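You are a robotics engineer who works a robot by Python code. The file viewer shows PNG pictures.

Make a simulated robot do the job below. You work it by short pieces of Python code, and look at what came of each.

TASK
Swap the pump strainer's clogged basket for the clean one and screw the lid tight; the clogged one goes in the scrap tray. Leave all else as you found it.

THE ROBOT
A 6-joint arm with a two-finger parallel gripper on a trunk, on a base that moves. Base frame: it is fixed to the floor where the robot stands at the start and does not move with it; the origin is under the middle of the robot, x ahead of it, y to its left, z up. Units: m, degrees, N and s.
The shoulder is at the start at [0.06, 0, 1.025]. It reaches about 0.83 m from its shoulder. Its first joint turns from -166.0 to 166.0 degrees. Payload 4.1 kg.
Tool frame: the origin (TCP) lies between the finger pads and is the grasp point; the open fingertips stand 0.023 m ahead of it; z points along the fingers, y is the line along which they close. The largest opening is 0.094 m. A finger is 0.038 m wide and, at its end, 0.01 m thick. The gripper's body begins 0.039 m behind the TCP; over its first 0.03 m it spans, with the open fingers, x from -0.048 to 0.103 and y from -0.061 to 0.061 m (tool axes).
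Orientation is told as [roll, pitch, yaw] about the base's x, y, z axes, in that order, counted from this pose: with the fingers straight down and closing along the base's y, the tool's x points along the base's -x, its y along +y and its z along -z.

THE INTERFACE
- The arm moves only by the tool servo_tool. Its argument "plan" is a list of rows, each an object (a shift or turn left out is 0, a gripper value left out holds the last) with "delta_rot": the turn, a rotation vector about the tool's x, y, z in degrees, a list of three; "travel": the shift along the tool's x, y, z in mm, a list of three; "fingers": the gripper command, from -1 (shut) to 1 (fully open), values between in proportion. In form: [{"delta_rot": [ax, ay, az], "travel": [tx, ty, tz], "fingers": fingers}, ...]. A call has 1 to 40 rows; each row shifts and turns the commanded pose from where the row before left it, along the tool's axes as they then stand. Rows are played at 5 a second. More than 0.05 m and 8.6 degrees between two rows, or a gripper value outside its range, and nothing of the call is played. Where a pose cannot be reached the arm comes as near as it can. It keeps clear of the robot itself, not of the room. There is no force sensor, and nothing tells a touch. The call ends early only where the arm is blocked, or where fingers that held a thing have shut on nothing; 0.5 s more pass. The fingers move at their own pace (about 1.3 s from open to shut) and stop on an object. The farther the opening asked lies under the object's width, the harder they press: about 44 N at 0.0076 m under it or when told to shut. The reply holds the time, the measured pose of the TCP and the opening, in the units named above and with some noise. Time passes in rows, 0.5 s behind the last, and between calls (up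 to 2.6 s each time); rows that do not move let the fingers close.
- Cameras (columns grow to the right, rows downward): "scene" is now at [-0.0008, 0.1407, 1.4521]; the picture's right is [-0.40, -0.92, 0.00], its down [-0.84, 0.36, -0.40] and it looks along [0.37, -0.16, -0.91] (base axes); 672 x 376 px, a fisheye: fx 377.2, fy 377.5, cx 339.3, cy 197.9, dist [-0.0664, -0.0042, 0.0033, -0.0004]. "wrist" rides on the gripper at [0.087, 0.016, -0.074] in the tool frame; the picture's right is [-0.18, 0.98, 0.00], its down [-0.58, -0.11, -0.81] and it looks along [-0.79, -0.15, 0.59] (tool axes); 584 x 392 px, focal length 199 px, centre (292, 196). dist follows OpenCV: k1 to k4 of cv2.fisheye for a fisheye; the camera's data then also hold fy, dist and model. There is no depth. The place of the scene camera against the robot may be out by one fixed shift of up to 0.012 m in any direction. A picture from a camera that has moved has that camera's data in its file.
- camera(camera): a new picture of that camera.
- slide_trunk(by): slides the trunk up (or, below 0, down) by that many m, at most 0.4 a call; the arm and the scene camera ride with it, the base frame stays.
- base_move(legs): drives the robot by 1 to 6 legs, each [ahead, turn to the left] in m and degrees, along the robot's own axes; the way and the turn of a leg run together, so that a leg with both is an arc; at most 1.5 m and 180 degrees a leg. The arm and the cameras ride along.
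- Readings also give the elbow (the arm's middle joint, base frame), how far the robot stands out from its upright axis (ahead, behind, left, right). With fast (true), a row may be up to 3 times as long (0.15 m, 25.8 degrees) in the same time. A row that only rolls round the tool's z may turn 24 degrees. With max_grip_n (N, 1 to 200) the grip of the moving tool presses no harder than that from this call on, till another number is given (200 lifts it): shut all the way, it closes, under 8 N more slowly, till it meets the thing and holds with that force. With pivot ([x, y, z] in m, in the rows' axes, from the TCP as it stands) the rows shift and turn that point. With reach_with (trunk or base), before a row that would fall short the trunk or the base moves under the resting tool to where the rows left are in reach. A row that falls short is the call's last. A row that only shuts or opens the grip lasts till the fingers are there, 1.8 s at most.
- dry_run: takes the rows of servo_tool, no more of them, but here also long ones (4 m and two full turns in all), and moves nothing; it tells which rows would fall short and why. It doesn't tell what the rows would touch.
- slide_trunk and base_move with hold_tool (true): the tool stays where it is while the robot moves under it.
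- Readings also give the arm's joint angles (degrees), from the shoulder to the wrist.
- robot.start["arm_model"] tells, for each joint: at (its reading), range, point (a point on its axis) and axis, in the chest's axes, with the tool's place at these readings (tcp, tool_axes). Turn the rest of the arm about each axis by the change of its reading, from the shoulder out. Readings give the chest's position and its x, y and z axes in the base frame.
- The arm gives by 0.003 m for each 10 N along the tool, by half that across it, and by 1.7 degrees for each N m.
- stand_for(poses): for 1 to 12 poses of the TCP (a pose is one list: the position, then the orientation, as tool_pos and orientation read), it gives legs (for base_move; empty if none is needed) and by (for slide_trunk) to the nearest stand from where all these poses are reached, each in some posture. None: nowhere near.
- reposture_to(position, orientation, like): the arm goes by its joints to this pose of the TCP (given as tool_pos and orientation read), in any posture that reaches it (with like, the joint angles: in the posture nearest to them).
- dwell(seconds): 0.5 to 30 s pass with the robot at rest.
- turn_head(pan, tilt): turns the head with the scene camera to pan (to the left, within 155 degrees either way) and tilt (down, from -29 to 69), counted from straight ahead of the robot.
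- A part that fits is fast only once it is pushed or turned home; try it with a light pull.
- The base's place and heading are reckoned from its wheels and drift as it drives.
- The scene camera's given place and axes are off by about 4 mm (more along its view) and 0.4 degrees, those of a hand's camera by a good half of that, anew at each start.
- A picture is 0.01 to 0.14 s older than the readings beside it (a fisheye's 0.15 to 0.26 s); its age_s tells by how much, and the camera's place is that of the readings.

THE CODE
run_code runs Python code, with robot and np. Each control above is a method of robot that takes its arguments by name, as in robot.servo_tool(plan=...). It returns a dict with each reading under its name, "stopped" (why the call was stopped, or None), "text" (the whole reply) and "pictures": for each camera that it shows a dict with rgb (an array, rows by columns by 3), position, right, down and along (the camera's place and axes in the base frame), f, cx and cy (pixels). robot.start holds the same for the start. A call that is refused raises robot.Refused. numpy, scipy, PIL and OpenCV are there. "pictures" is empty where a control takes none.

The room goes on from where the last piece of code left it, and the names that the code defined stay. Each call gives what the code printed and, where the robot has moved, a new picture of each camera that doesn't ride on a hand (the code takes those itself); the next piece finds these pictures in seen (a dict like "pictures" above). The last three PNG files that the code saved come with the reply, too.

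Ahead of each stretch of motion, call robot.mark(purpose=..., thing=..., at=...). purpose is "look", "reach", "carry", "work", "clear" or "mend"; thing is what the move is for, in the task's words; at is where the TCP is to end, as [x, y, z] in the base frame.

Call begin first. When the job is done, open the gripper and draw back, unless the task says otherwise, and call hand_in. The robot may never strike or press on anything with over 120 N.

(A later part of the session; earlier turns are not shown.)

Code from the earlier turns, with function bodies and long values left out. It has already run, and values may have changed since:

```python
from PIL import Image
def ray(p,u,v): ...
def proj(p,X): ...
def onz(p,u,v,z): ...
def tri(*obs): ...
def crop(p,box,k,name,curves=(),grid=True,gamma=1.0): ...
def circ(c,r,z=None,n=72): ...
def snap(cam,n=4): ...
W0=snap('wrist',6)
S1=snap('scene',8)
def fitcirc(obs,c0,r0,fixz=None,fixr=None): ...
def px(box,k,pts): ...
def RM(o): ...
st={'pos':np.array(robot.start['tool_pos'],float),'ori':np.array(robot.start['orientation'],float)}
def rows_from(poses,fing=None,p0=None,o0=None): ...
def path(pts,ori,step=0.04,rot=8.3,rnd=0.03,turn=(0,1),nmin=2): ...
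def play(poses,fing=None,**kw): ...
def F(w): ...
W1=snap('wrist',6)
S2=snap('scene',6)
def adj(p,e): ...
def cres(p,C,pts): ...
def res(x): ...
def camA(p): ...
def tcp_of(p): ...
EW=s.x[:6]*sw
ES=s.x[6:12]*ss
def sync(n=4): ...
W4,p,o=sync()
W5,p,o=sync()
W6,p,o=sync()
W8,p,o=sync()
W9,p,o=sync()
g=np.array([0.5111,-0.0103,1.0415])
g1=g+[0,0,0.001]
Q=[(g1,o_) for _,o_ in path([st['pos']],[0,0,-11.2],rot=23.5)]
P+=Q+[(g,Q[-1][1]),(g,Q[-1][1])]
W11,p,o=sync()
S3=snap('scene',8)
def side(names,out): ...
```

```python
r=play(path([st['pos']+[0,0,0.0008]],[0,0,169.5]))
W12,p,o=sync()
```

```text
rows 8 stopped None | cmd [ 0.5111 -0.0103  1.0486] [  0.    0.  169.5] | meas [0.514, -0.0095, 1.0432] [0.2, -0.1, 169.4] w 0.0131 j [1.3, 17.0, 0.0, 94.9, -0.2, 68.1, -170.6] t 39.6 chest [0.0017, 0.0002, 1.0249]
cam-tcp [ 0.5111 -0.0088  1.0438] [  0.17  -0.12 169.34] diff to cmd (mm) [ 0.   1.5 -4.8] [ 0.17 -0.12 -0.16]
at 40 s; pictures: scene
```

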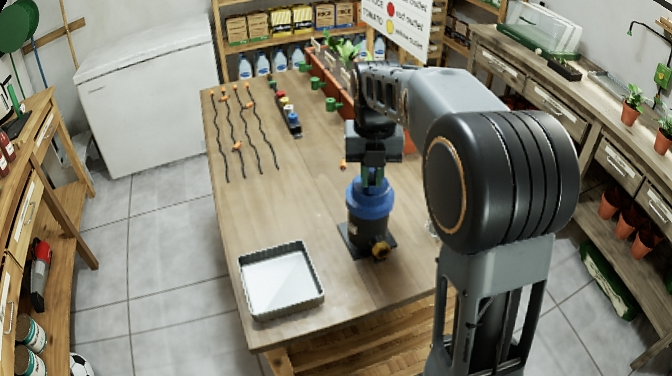

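```python
def regrip(g,yaw):
    g=np.array(g);g1=g+[0,0,0.001]
    P=[(g1,st['ori'].copy()),(g1,st['ori'].copy())]
    Q=[(g1,o_) for _,o_ in path([st['pos']],[0,0,yaw],rot=23.5)]
    P+=Q+[(g,Q[-1][1]),(g,Q[-1][1])]
    return play(P,[F(0.075)]*(len(P)-2)+[F(0.06),-1])
g=np.array([0.5111,-0.0103,1.0432])
robot.mark(purpose='reach',thing='strainer lid (new grip)',at=g.tolist())
regrip(g,-10.5)
W13,p,o=sync()
robot.mark(purpose='work',thing='strainer lid (unscrew)',at=[0.511,-0.010,1.049])
r=play(path([g+[0,0,0.0012+0.0045]],[0,0,-10.5+90]))
W14,p,o=sync()
crop(W14,(150,20,430,260),4,'b.png')
```

```text
rows 14 stopped None | cmd [ 0.5111 -0.0103  1.0432] [  0.    0.  -10.5] | meas [0.5122, -0.0106, 1.0435] [-0.2, 0.1, -10.4] w 0.0131 j [1.3, 17.2, 0.0, 94.8, -0.1, 68.2, 9.2] t 43.8 chest [-0.0004, 0.0005, 1.0259]
cam-tcp [ 0.5117 -0.0095  1.0446] [ -0.11   0.08 -10.33] diff to cmd (mm) [0.6 0.8 1.4] [-0.11  0.08  0.17]
rows 13 stopped None | cmd [ 0.5111 -0.0103  1.0489] [ 0.   0.  79.5] | meas [0.5105, -0.0103, 1.0423] [0.0, 0.3, 79.4] w 0.0131 j [1.3, 16.9, 0.0, 95.0, -0.2, 68.1, -80.6] t 46.7 chest [0.0001, 0.0006, 1.0259]
cam-tcp [ 0.5111 -0.0085  1.0452] [-0.09  0.04 79.43] diff to cmd (mm) [ 0.   1.8 -3.7] [-0.09  0.04 -0.07]
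at 47 s; pictures: scene, b.png
```

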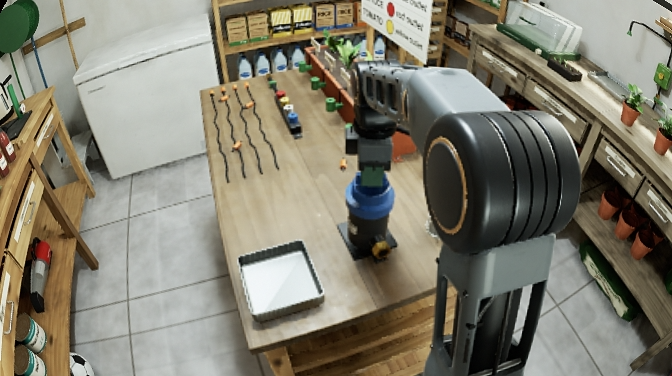

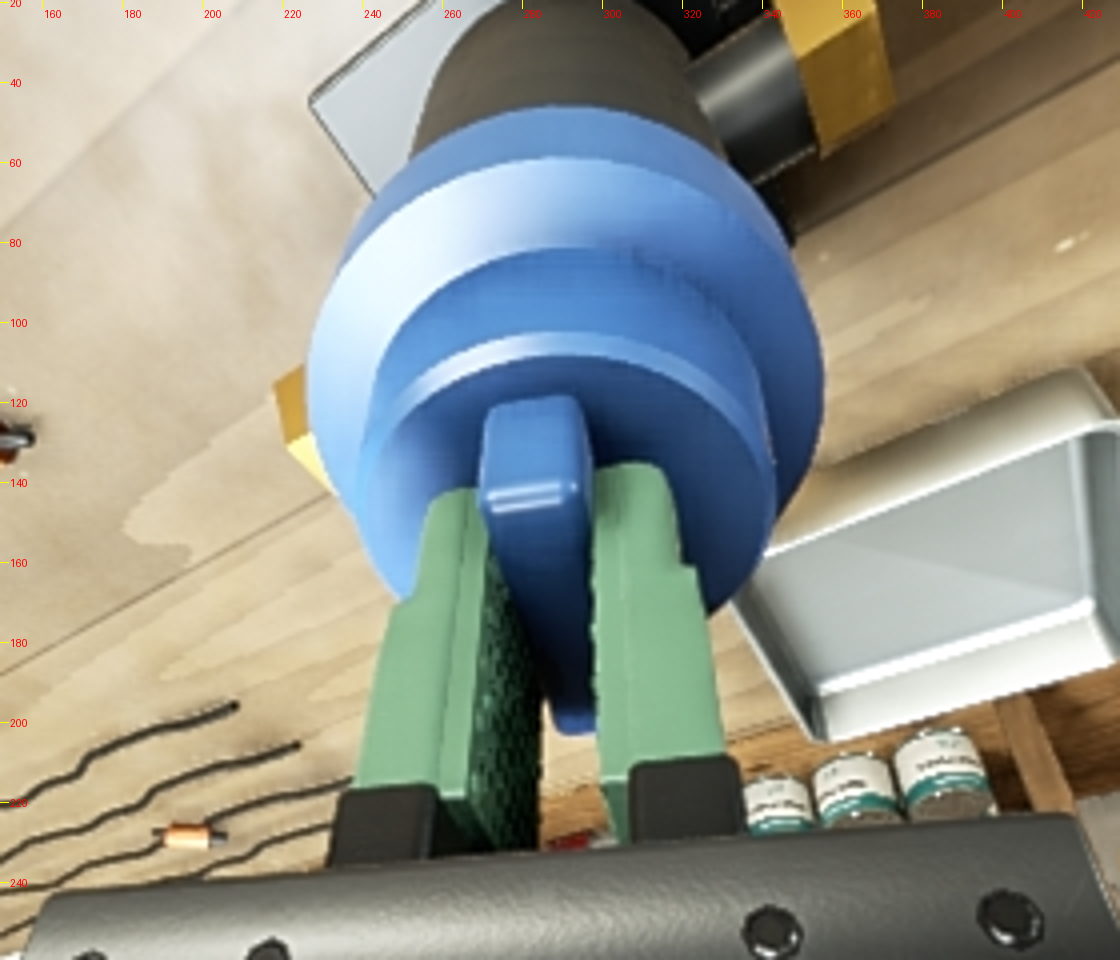

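```python
r=play(path([st['pos']+[0,0,0.0012]],[0,0,169.5]))
W15,p,o=sync()
S4=snap('scene',8)
def edge(S):
    a=S['rgb'].astype(float)[205:228,366:374].mean(1);b=a[:,2]-a[:,0]
    i=np.where(b>15)[0][-1];lv=b[i-3]/2
    j=np.where(b>lv)[0][-1];return round(205+j+(b[j]-lv)/(b[j]-b[j+1]),2)
print([edge(S) for S in (S1,S2,S3,S4)])
crop(W15,(150,20,430,260),4,'b.png')
```

```text
rows 13 stopped None | cmd [ 0.5111 -0.0103  1.0501] [  0.    0.  169.5] | meas [0.5116, -0.0106, 1.0446] [0.0, 0.1, 169.6] w 0.0131 j [1.3, 16.8, 0.0, 95.0, 0.0, 68.0, -170.8] t 49.7 chest [0.0, 0.0007, 1.0259]
cam-tcp [ 0.5114 -0.0099  1.0456] [ -0.05   0.03 169.52] diff to cmd (mm) [ 0.3  0.4 -4.5] [-0.05  0.03  0.02]
[np.float64(220.45), np.float64(221.9), np.float64(219.23), np.float64(218.5)]
at 50 s; pictures: scene, b.png
```

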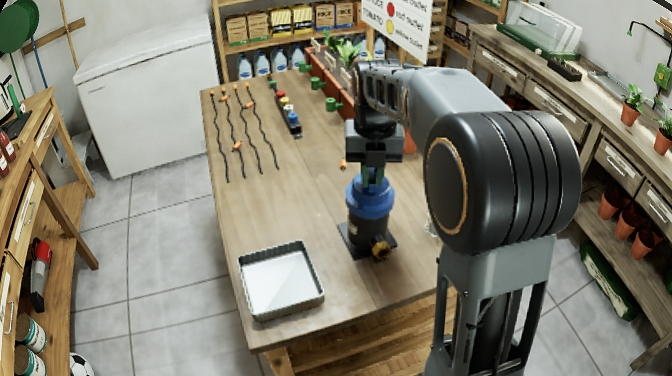

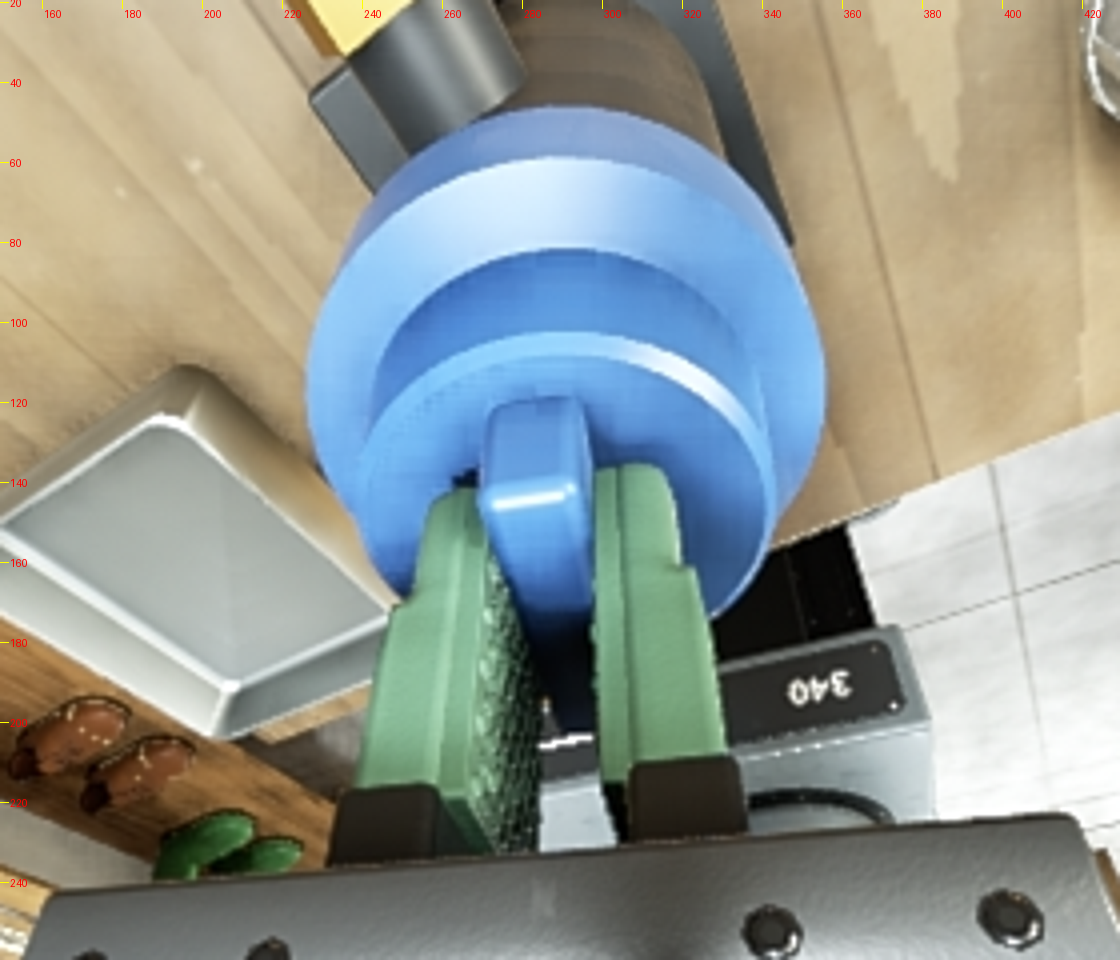

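```python
g=np.array([0.5111,-0.0103,1.0448])
robot.mark(purpose='reach',thing='strainer lid (new grip)',at=g.tolist())
regrip(g,-10.5)
W16,p,o=sync()
robot.mark(purpose='work',thing='strainer lid (unscrew)',at=[0.511,-0.010,1.052])
r=play(path([g+[0,0,0.002+0.005]],[0,0,169.5]))
W17,p,o=sync()
S5=snap('scene',8);print(edge(S5))
crop(W17,(150,20,430,260),4,'b.png')
```

```text
rows 14 stopped None | cmd [ 0.5111 -0.0103  1.0448] [  0.    0.  -10.5] | meas [0.5105, -0.0095, 1.045] [0.1, -0.1, -10.7] w 0.0131 j [1.3, 16.8, 0.0, 95.1, 0.1, 68.1, 9.4] t 53.9 chest [-0.0005, 0.0004, 1.0259]
cam-tcp [ 0.5117 -0.0093  1.0464] [  0.08  -0.1  -10.68] diff to cmd (mm) [0.6 1.  1.6] [ 0.08 -0.1  -0.18]
rows 24 stopped None | cmd [ 0.5111 -0.0103  1.0518] [  0.    0.  169.5] | meas [0.5121, -0.0111, 1.0461] [0.1, 0.1, 169.9] w 0.0131 j [1.3, 16.9, 0.0, 94.6, -0.1, 68.6, -171.1] t 59.2 chest [0.0013, 0.0004, 1.0245]
cam-tcp [ 0.5131 -0.0109  1.0484] [ -0.11  -0.15 169.84] diff to cmd (mm) [ 2.  -0.6 -3.4] [-0.11 -0.15  0.34]
217.39
at 59 s; pictures: scene, b.png
```

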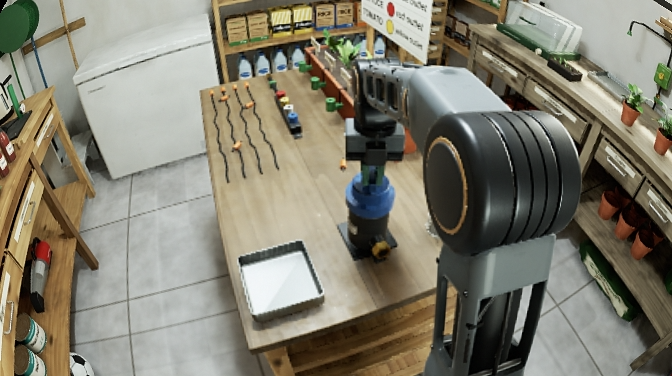

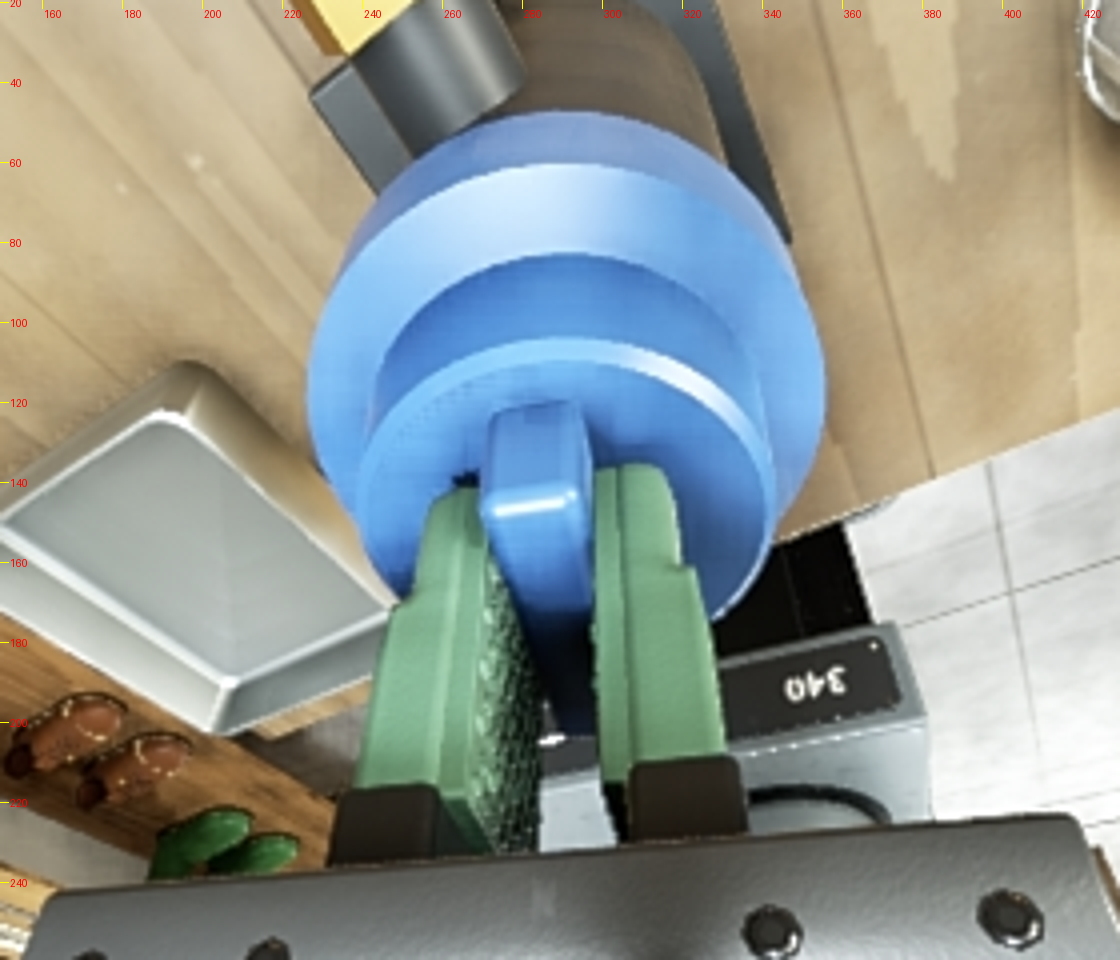

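```python
g=np.array([0.5111,-0.0103,1.0466])
robot.mark(purpose='reach',thing='strainer lid (new grip)',at=g.tolist())
regrip(g,-10.5)
W18,p,o=sync()
robot.mark(purpose='work',thing='strainer lid (unscrew)',at=[0.511,-0.010,1.053])
r=play(path([g+[0,0,0.0013+0.005]],[0,0,109.5]))
W19,p,o=sync()
S6=snap('scene',8);print(edge(S6))
crop(W19,(150,20,430,260),4,'b.png')
```

```text
rows 14 stopped None | cmd [ 0.5111 -0.0103  1.0466] [  0.    0.  -10.5] | meas [0.5118, -0.0098, 1.0439] [0.0, 0.0, -10.6] w 0.0132 j [1.3, 16.9, 0.0, 94.9, 0.0, 68.2, 9.3] t 63.4 chest [0.0002, -0.0, 1.0246]
cam-tcp [ 0.5119 -0.0091  1.0457] [  0.07  -0.04 -10.6 ] diff to cmd (mm) [ 0.8  1.2 -0.9] [ 0.07 -0.04 -0.1 ]
rows 17 stopped None | cmd [ 0.5111 -0.0103  1.0529] [  0.    0.  109.5] | meas [0.5128, -0.0106, 1.0517] [0.3, -0.1, 109.5] w 0.0131 j [1.4, 16.7, 0.0, 93.9, -0.1, 69.7, -110.9] t 67.2 chest [0.0003, -0.0001, 1.0246]
cam-tcp [ 0.5096 -0.0112  1.0519] [  0.3   -0.16 109.48] diff to cmd (mm) [-1.5 -0.9 -1. ] [ 0.3  -0.16 -0.02]
215.21
at 67 s; pictures: scene, b.png
```

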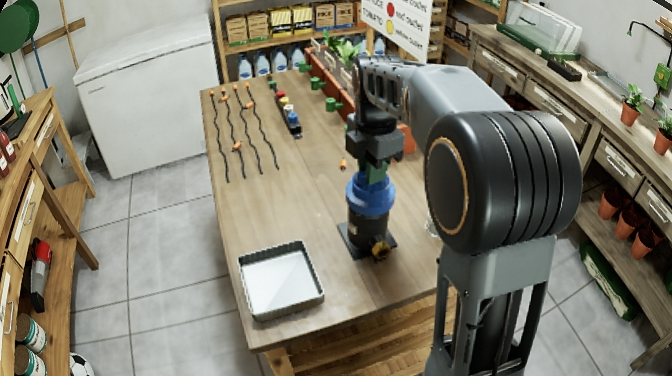

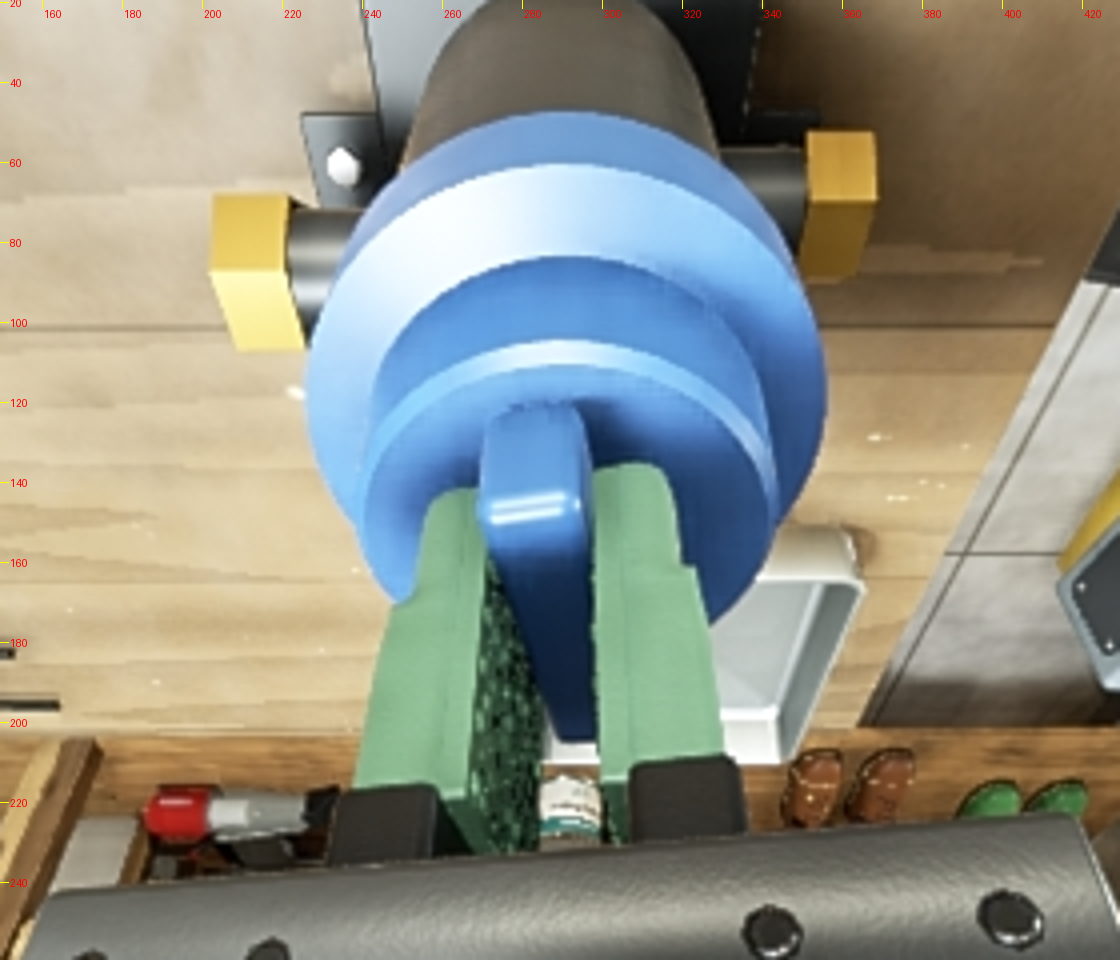

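```python
A=lambda p: adj(p,ES if 'dist' in p else EW)
obs=[(W19,223.3,117.7),(W11,213,111),(W6,378.7,100.8),(W15,198.2,60.5),(W4,370.8,95.2),(W1,250.2,143.5)]
print('speck',tri(*[(A(p),u,v) for p,u,v in obs]),tri(*obs))
obs=[(W14,208.2,196),(W4,374,198.8),(W8,87,127.7),(W0,534.5,196.5)]
print('tube end',tri(*[(A(p),u,v) for p,u,v in obs]),tri(*obs))
obs=[(W8,351.8,16.8),(W0,421.7,125.8),(W6,226.8,46)]
print('plate corner',tri(*[(A(p),u,v) for p,u,v in obs]),tri(*obs))
obs=[(W5,225,45.5),(W15,227.2,43.5),(W1,233.5,11.5),(W14,226.6,44.8)]
print('plate corner2',tri(*[(A(p),u,v) for p,u,v in obs[:3]]+[(A(S2),337,225)]))
crop(A(S6),(200,120,460,340),4,'a.png',curves=[circ([0.615,0.125,0.865],0.047)])
```

```text
speck (array([0.5367, 0.0297, 0.9753]), [0.0366, 0.0417, 0.029, 0.0312, 0.0447, 0.056]) (array([0.5371, 0.0289, 0.9765]), [0.037, 0.0418, 0.0281, 0.0312, 0.0443, 0.0553])
tube end (array([0.6616, 0.1056, 0.9467]), [0.0264, 0.0018, 0.0407, 0.0656]) (array([0.6632, 0.1042, 0.9446]), [0.0262, 0.0021, 0.0393, 0.0645])
plate corner (array([ 0.471 , -0.0662,  0.8704]), [0.0019, 0.0014, 0.0018]) (array([ 0.4716, -0.0674,  0.8675]), [0.0034, 0.0026, 0.0012])
plate corner2 (array([0.5494, 0.0452, 0.8703]), [0.0017, 0.0009, 0.0012, 0.0022])
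at 67 s; pictures: a.png
```

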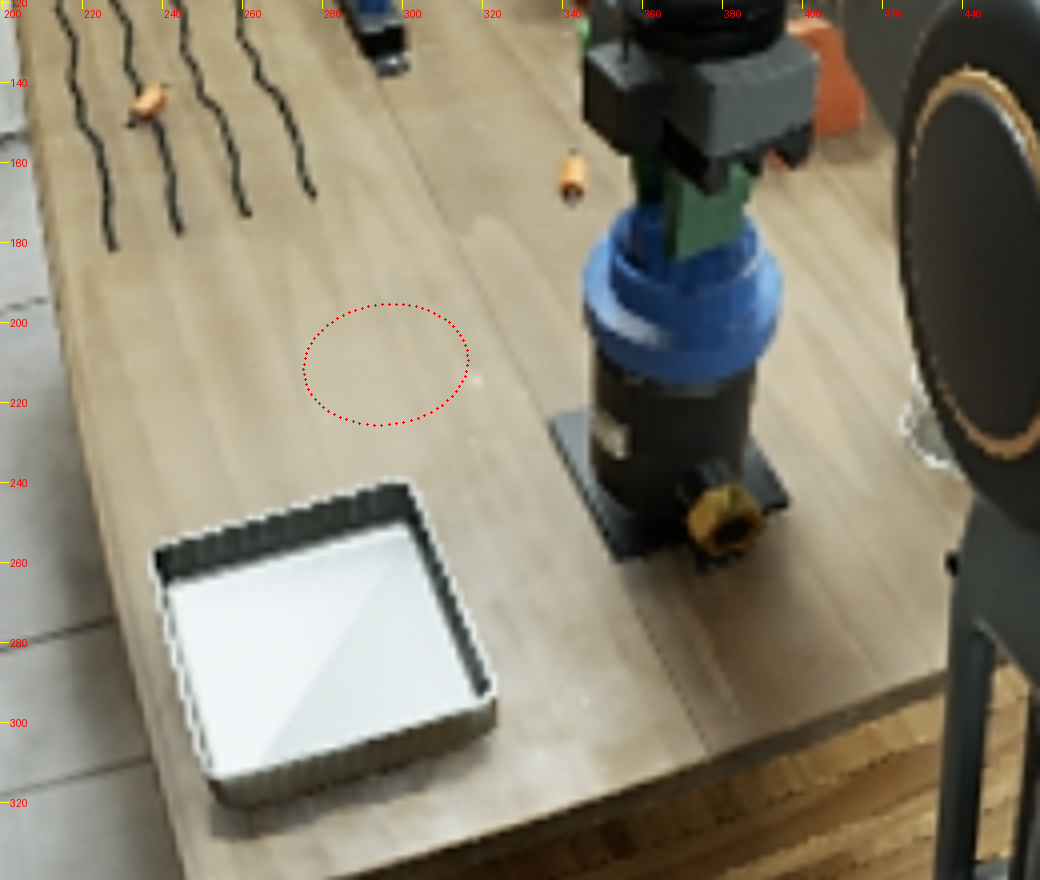

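```python
obs=[(W19,223.3,117.7),(W11,213,111),(W6,378.7,100.8),(W4,370.8,95.2),(W0,493,146),(S6,318.5,214.5)]
print('speck',tri(*[(A(p),u,v) for p,u,v in obs]),tri(*obs))
obs=[(W14,208.2,196),(W4,374,198.8),(W8,87,127.7),(S6,277.5,169)]
print('tube end',tri(*[(A(p),u,v) for p,u,v in obs]),tri(*obs))
LP=np.array([0.615,0.13])
robot.mark(purpose='carry',thing='strainer lid',at=[*LP,0.934])
P=path([[0.5111,-0.0103,1.125],[0.58,0.083,1.115],[*LP,1.04],[*LP,0.955]],[0,0,109.5],step=0.03,rnd=0.035)
print(np.array([p for p,o in P]).round(3))
print(robot.dry_run(plan=rows_from(P))['text'])
r=play(P)
W20,p,o=sync()
crop(W20,(0,0,584,392),2,'a.png')
S7=snap('scene',8)
crop(S7,(250,140,470,290),5,'b.png',gamma=0.8)
```

```text
speck (array([0.5815, 0.0855, 0.861 ]), [0.0131, 0.0127, 0.0167, 0.0265, 0.0265, 0.0129]) (array([0.583 , 0.0845, 0.8581]), [0.0137, 0.0131, 0.0164, 0.0266, 0.0264, 0.0127])
tube end (array([0.756 , 0.153 , 0.8776]), [0.0024, 0.0021, 0.0023, 0.0022]) (array([0.7567, 0.151 , 0.8759]), [0.0029, 0.0022, 0.0001, 0.0035])
[[ 0.511 -0.01   1.064]
 [ 0.511 -0.01   1.085]
 [ 0.515 -0.005  1.112]
 [ 0.53   0.015  1.122]
 [ 0.546  0.038  1.12 ]
 [ 0.563  0.06   1.117]
 [ 0.579  0.082  1.108]
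 [ 0.592  0.099  1.09 ]
 [ 0.602  0.113  1.067]
 [ 0.611  0.124  1.043]
 [ 0.615  0.13   1.016]
 [ 0.615  0.13   0.988]
 [ 0.615  0.13   0.966]
 [ 0.615  0.13   0.955]]
every row is in reach
rows 14 stopped None | cmd [0.615 0.13  0.955] [  0.    0.  109.5] | meas [0.6168, 0.129, 0.9537] [0.3, -0.1, 109.4] w 0.0131 j [-13.1, 44.7, 0.0, 67.0, 0.0, 68.7, -96.3] t 70.4 chest [0.0003, -0.0001, 1.0247]
cam-tcp [0.6134 0.1289 0.9549] [  0.49  -0.07 109.46] diff to cmd (mm) [-1.6 -1.1 -0.1] [ 0.49 -0.07 -0.04]
at 70 s; pictures: scene, a.png, b.png
```

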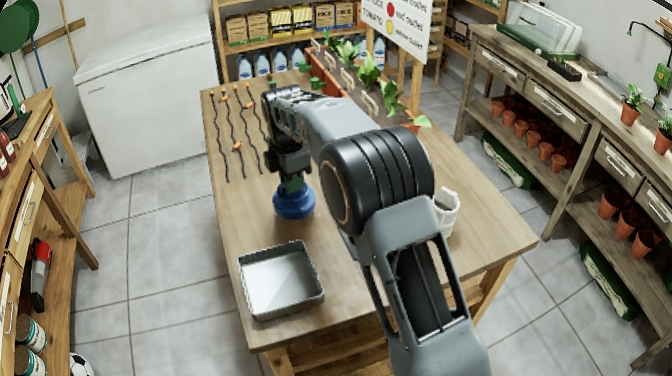

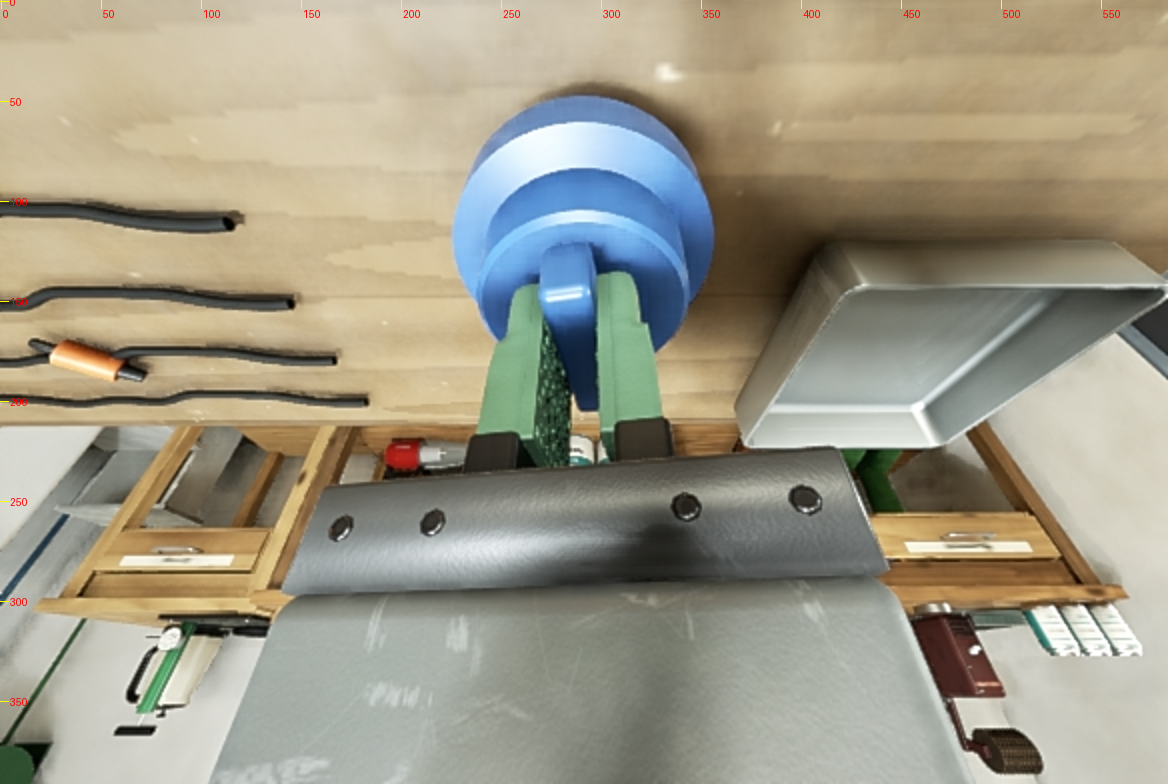

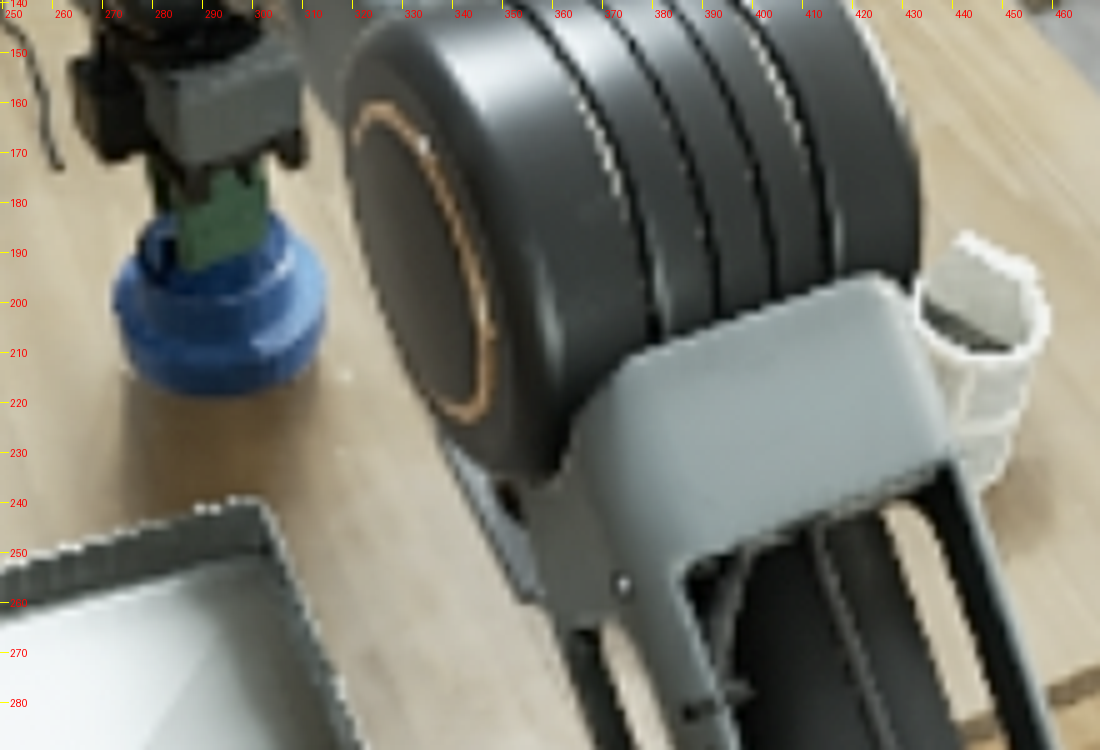

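```python
obs=[(W19,223.3,117.7),(W11,213,111),(W20,333,35.7),(W0,493,146),(S6,318.5,214.5)]
print('speck',tri(*[(A(p),u,v) for p,u,v in obs]),tri(*obs))
print('speck',tri(*[(A(p),u,v) for p,u,v in obs[:3]]))
for p,u,v in obs: print(onz(A(p),u,v,0.868).round(4))
obs=[(W14,208.2,196),(W4,374,198.8),(W8,87,127.7),(S6,277.5,169),(W20,114.5,111.5)]
print('tube end',tri(*[(A(p),u,v) for p,u,v in obs]))
obs=[(W15,191.5,123.3),(W20,429,143),(W1,169,76.5),(S6,301,240),(W0,550,135)]
print('tray corner',tri(*[(A(p),u,v) for p,u,v in obs]))
```

```text
speck (array([0.5868, 0.0859, 0.8578]), [0.0084, 0.0078, 0.0055, 0.0299, 0.0123]) (array([0.5887, 0.086 , 0.8547]), [0.009, 0.0082, 0.0039, 0.0292, 0.0131])
speck (array([0.5923, 0.078 , 0.8678]), [0.0005, 0.0002, 0.0006])
[0.5924 0.0774 0.868 ]
[0.5924 0.0778 0.868 ]
[0.5919 0.0784 0.868 ]
[0.5463 0.0854 0.868 ]
[0.5885 0.0772 0.868 ]
tube end (array([0.7554, 0.1526, 0.8776]), [0.0028, 0.0024, 0.002, 0.002, 0.0016])
tray corner (array([0.5014, 0.1267, 0.9003]), [0.0007, 0.0022, 0.002, 0.0024, 0.0014])
at 70 s; pictures: none, as the robot has not moved
```

```python
r=play(path([[*LP,0.9355]],[0,0,109.5],step=0.008))
W21,p,o=sync()
crop(W21,(150,0,430,240),4,'b.png')
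```

```text
rows 5 stopped None | cmd [0.615  0.13   0.9355] [  0.    0.  109.5] | meas [0.6151, 0.1281, 0.9347] [0.3, -0.1, 109.4] w 0.0131 j [-13.0, 45.7, 0.0, 68.4, 0.0, 66.1, -96.4] t 71.9 chest [0.0003, -0.0001, 1.0246]
cam-tcp [0.6137 0.1295 0.9371] [  0.34  -0.16 109.46] diff to cmd (mm) [-1.3 -0.5  1.6] [ 0.34 -0.16 -0.04]
at 72 s; pictures: scene, b.png
```

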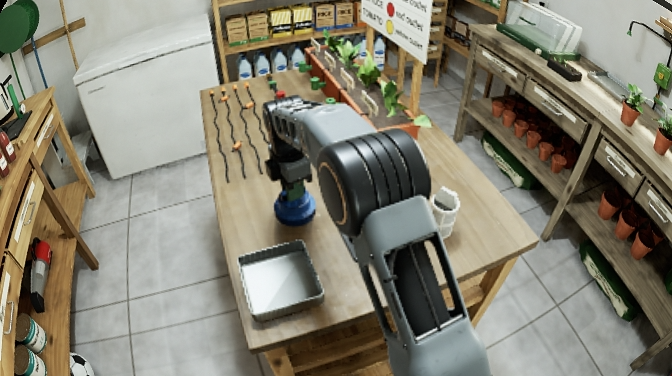

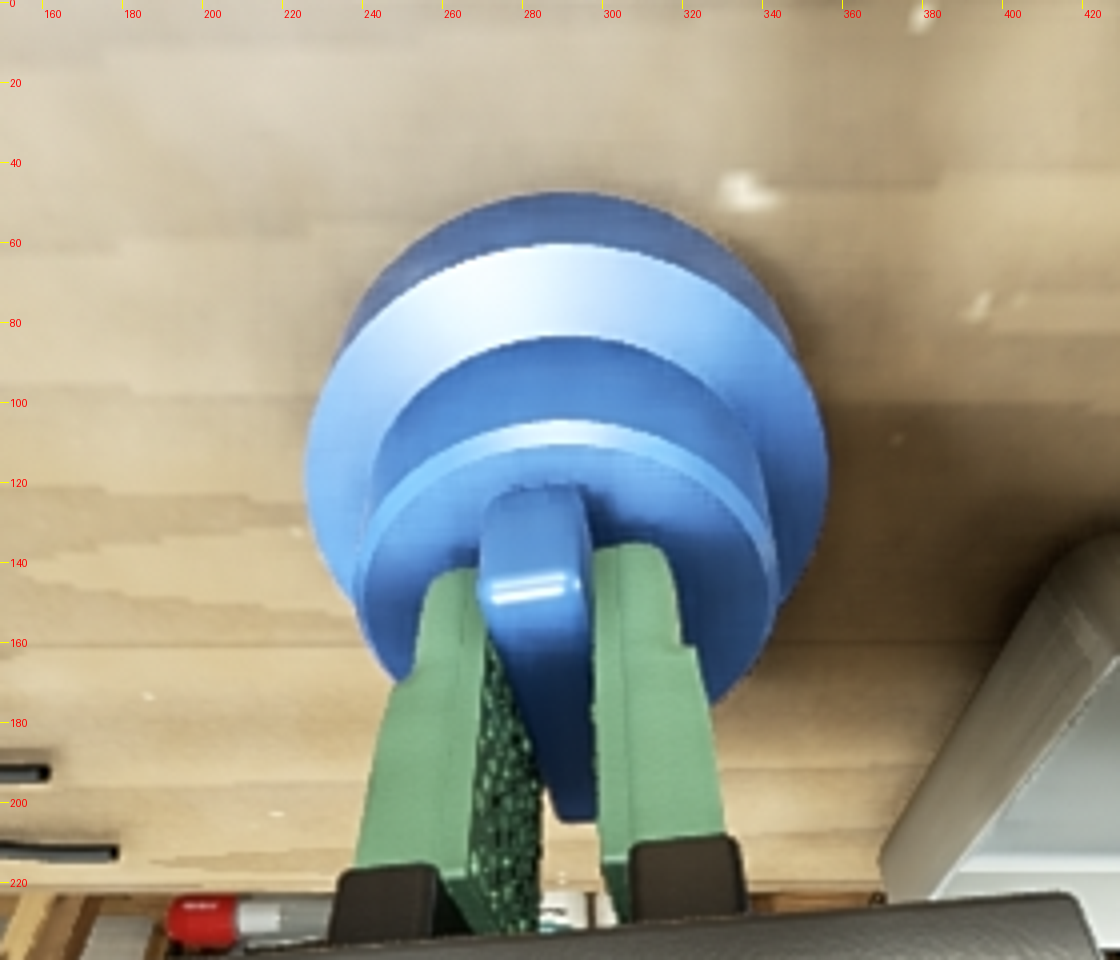

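```python
robot.mark(purpose='clear',thing='strainer lid',at=[*LP,0.99])
r=play([(st['pos'],st['ori'])],F(0.045))
W22,p,o=sync()
robot.mark(purpose='reach',thing='clogged basket',at=[0.511,-0.010,1.0])
r=play(path([[*LP,1.03],[0.58,0.085,1.085],[0.516,-0.003,1.075]],[0,0,99],step=0.035,rnd=0.04,turn=(0.25,1)))
W23,p,o=sync(6)
crop(W23,(0,0,584,392),2,'a.png')
crop(W23,(210,0,380,170),6,'c.png',gamma=0.7)
S8=snap('scene',8)
crop(S8,(260,160,420,280),7,'b.png',gamma=0.7)
```

```text
rows 1 stopped None | cmd [0.615  0.13   0.9355] [  0.    0.  109.5] | meas [0.6153, 0.1283, 0.9349] [0.2, -0.1, 109.4] w 0.045 j [-13.0, 45.8, 0.0, 68.3, 0.0, 66.2, -96.4] t 72.6 chest [0.0002, -0.0001, 1.0247]
cam-tcp [0.6138 0.1297 0.9371] [  0.32  -0.16 109.46] diff to cmd (mm) [-1.2 -0.3  1.6] [ 0.32 -0.16 -0.04]
rows 10 stopped None | cmd [ 0.516 -0.003  1.075] [ 0.  0. 99.] | meas [0.5167, -0.0035, 1.0748] [0.2, -0.2, 98.9] w 0.045 j [0.6, 16.7, 0.0, 90.1, 0.1, 73.5, -99.6] t 75.1 chest [0.0002, -0.0001, 1.0246]
cam-tcp [ 0.5155 -0.0031  1.0755] [ 0.23 -0.32 99.  ] diff to cmd (mm) [-0.5 -0.1  0.5] [ 0.23 -0.32  0.  ]
at 75 s; pictures: scene, a.png, c.png, b.png
```

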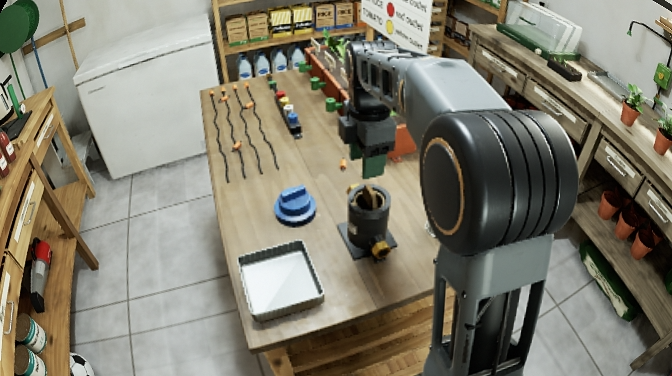

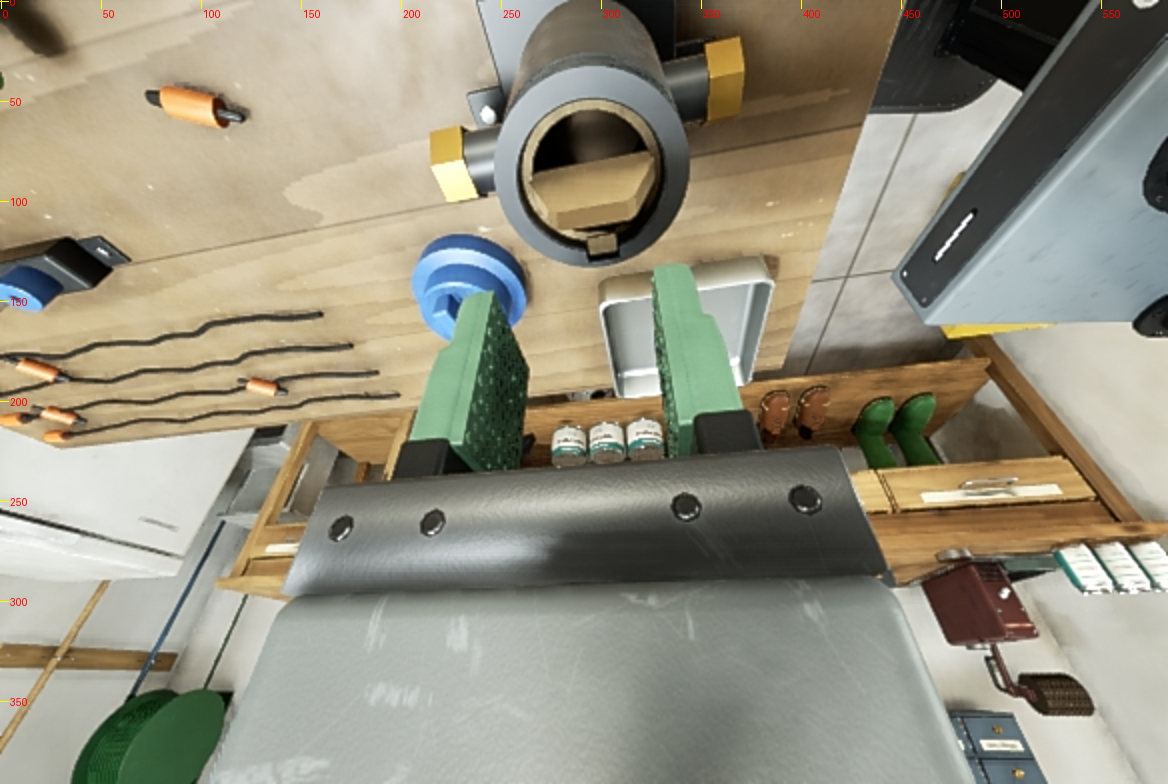

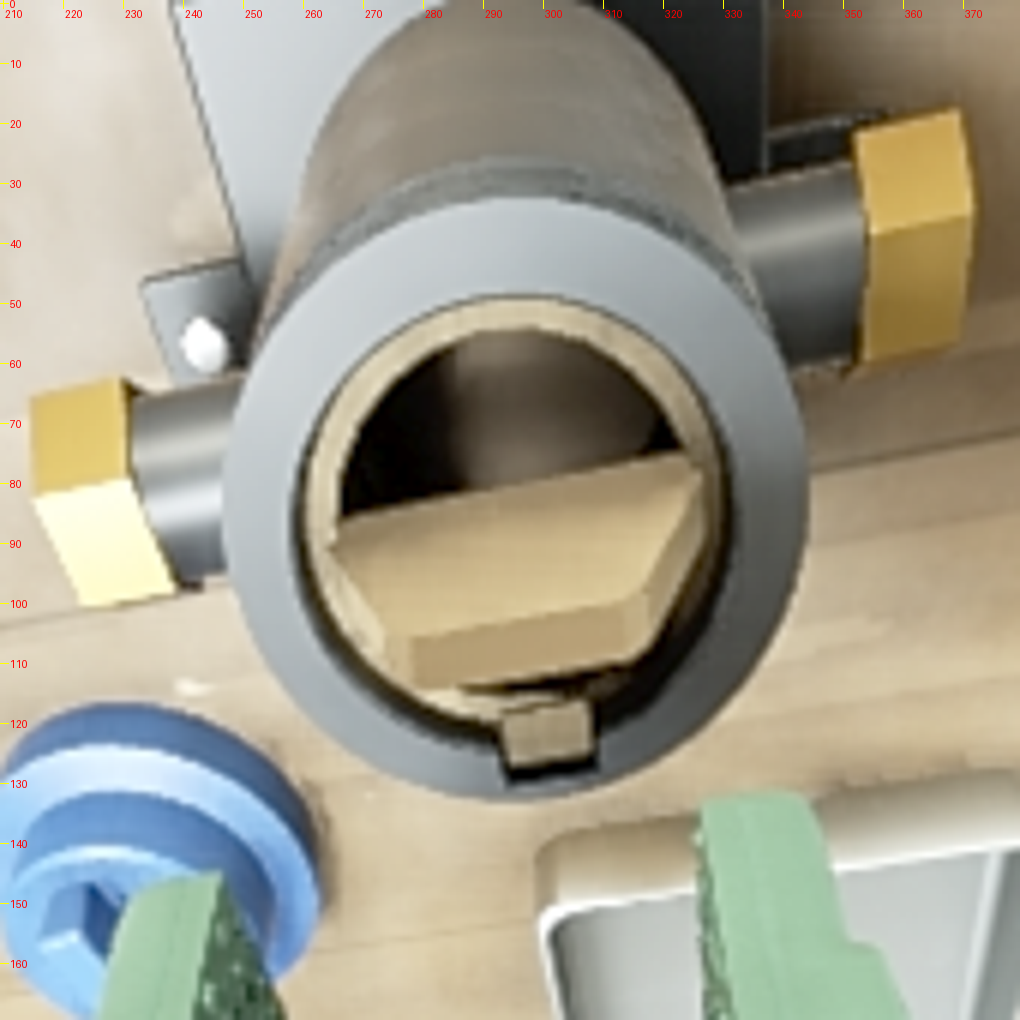

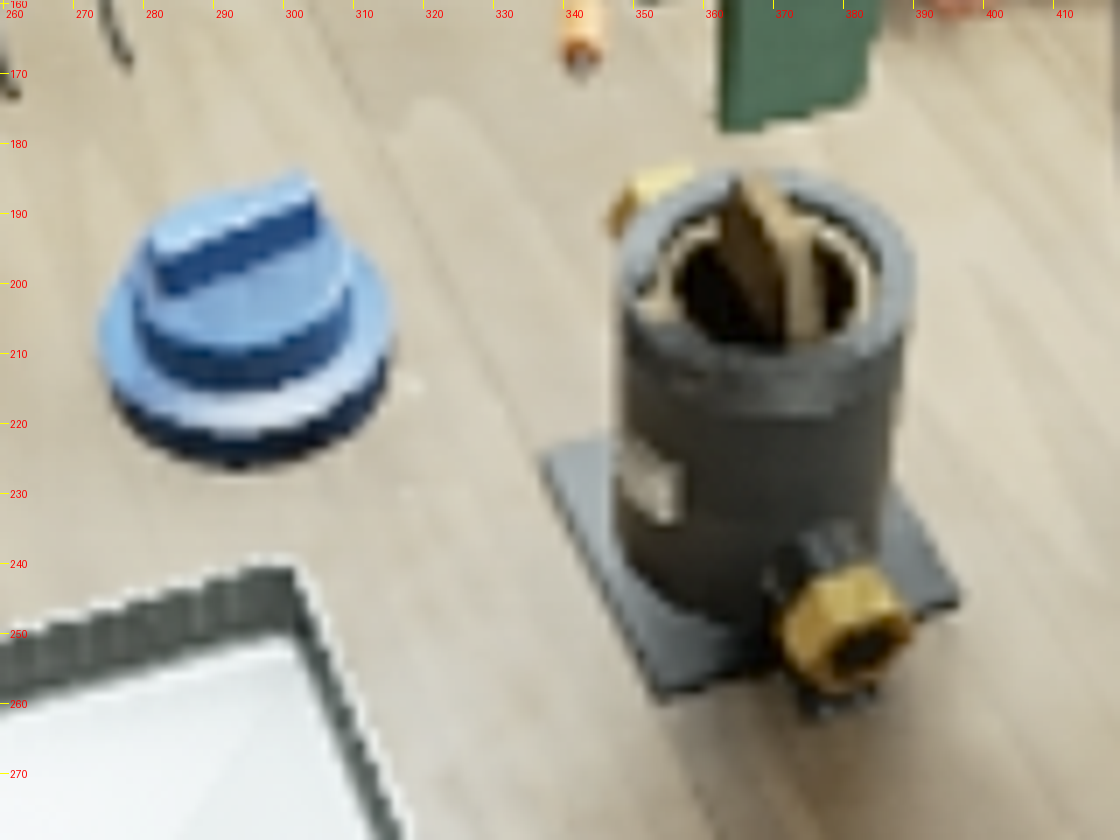

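```python
bC=(210,0);bD=(260,160)
outer=[(A(W23),px(bC,6,[(222,510),(245,380),(300,290),(400,222),(520,196),(640,222),(740,300),(795,400),(809,500),(785,620),(720,720),(620,785),(520,801),(400,780),(300,710),(240,610)])),
       (A(S8),px(bD,7,[(620,270),(650,205),(710,175),(780,169),(860,192),(913,260),(890,325),(830,360),(760,370),(680,350),(635,315)]))]
print('outer',fitcirc(outer,[.511,-.011,.983],.043))
for z in (0.980,0.983,0.986):print(fitcirc(outer[:1],[.511,-.011,.983],.043,fixz=z))
inner=[(A(W23),px(bC,6,[(293,520),(315,420),(370,350),(440,308),(520,294),(600,310),(670,358),(720,440),(735,520),(715,615),(660,690),(440,730),(360,680),(310,605)]))]
print('inner',fitcirc(inner,[.511,-.011,.983],.033,fixz=0.983))
brim=[(A(W23),px(bC,6,[(305,520),(322,430),(320,600),(365,665),(440,715),(490,724),(722,510),(712,580),(690,625),(712,440)]))]
for z in (0.977,0.980,0.983):print('basket rim',fitcirc(brim,[.511,-.011,.98],.03,fixz=z))
for n,a,b in [('top +x-y',(410,638),(768,178)),('top -x-y',(620,598),(812,222)),('top -x+y',(627,655),(785,232)),('top +x+y',(415,691),(740,182))]:
    print(n,tri((A(W23),*px(bC,6,[a])[0]),(A(S8),*px(bD,7,[b])[0])),onz(A(W23),*px(bC,6,[a])[0],1.003).round(4))
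for n,a,z in [('notch',(507,785),.983),('notch',(600,770),.983),('notch in',(497,742),.983),('notch in',(598,727),.983),('lug',(507,769),.981),('lug',(594,755),.981),('lug',(502,712),.981),('lug',(588,698),.981),('fin low',(340,518),.975),('fin low',(680,449),.975)]:
    q=onz(A(W23),*px(bC,6,[a])[0],z);print(n,q.round(4))
```

```text
outer (array([ 0.5105, -0.0092,  0.9824]), np.float64(0.0403), 0.74)
(array([ 0.5107, -0.0077,  0.98  ]), np.float64(0.041), 0.32)
(array([ 0.5107, -0.0093,  0.983 ]), np.float64(0.0403), 0.32)
(array([ 0.5107, -0.0108,  0.986 ]), np.float64(0.0396), 0.32)
inner (array([ 0.5108, -0.0102,  0.983 ]), np.float64(0.0302), 0.27)
basket rim (array([ 0.5108, -0.0086,  0.977 ]), np.float64(0.0295), 0.15)
basket rim (array([ 0.5108, -0.0101,  0.98  ]), np.float64(0.029), 0.15)
basket rim (array([ 0.5109, -0.0116,  0.983 ]), np.float64(0.0285), 0.15)
top +x-y (array([ 0.5228, -0.0122,  1.0033]), [0.0026, 0.0026]) [ 0.5246 -0.0097  1.003 ]
top -x-y (array([ 0.4976, -0.0181,  1.0082]), [0.0013, 0.0013]) [ 0.4978 -0.0142  1.003 ]
top -x+y (array([ 0.4962, -0.0104,  1.0075]), [0.0013, 0.0013]) [ 0.4964 -0.0065  1.003 ]
top +x+y (array([ 0.5229, -0.0046,  1.0032]), [0.0025, 0.0025]) [ 0.5245 -0.0022  1.003 ]
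notch [0.5124 0.0276 0.983 ]
notch [0.4973 0.0252 0.983 ]
notch in [0.5139 0.0195 0.983 ]
notch in [0.498  0.0173 0.983 ]
lug [0.5124 0.0259 0.981 ]
lug [0.4982 0.0237 0.981 ]
lug [0.513  0.0155 0.981 ]
lug [0.4996 0.0135 0.981 ]
fin low [ 0.5353 -0.0117  0.975 ]
fin low [ 0.488  -0.0194  0.975 ]
at 75 s; pictures: none, as the robot has not moved
```

```python
H=np.array([0.511,-0.0104])
r=play(path([[*H,1.045],[*H,1.0105]],[0,0,9],step=0.015,rnd=0.01,turn=(0,0.55)),F(0.032))
W24,p,o=sync(6)
crop(A(W24),(190,20,400,230),5,'c.png',gamma=0.7,curves=[circ([*H,0.984],0.04),circ([*H,0.984],0.03)])
```

```text
rows 15 stopped None | cmd [ 0.511  -0.0104  1.0105] [0. 0. 9.] | meas [0.5124, -0.0097, 1.0088] [0.0, 0.3, 8.7] w 0.0322 j [1.4, 19.1, 0.0, 98.3, 0.0, 62.9, -10.0] t 78.5 chest [0.0002, -0.0001, 1.0246]
cam-tcp [ 0.5102 -0.0092  1.0084] [-0.08  0.14  8.77] diff to cmd (mm) [-0.8  1.2 -2.1] [-0.08  0.14 -0.23]
at 79 s; pictures: scene, c.png
```

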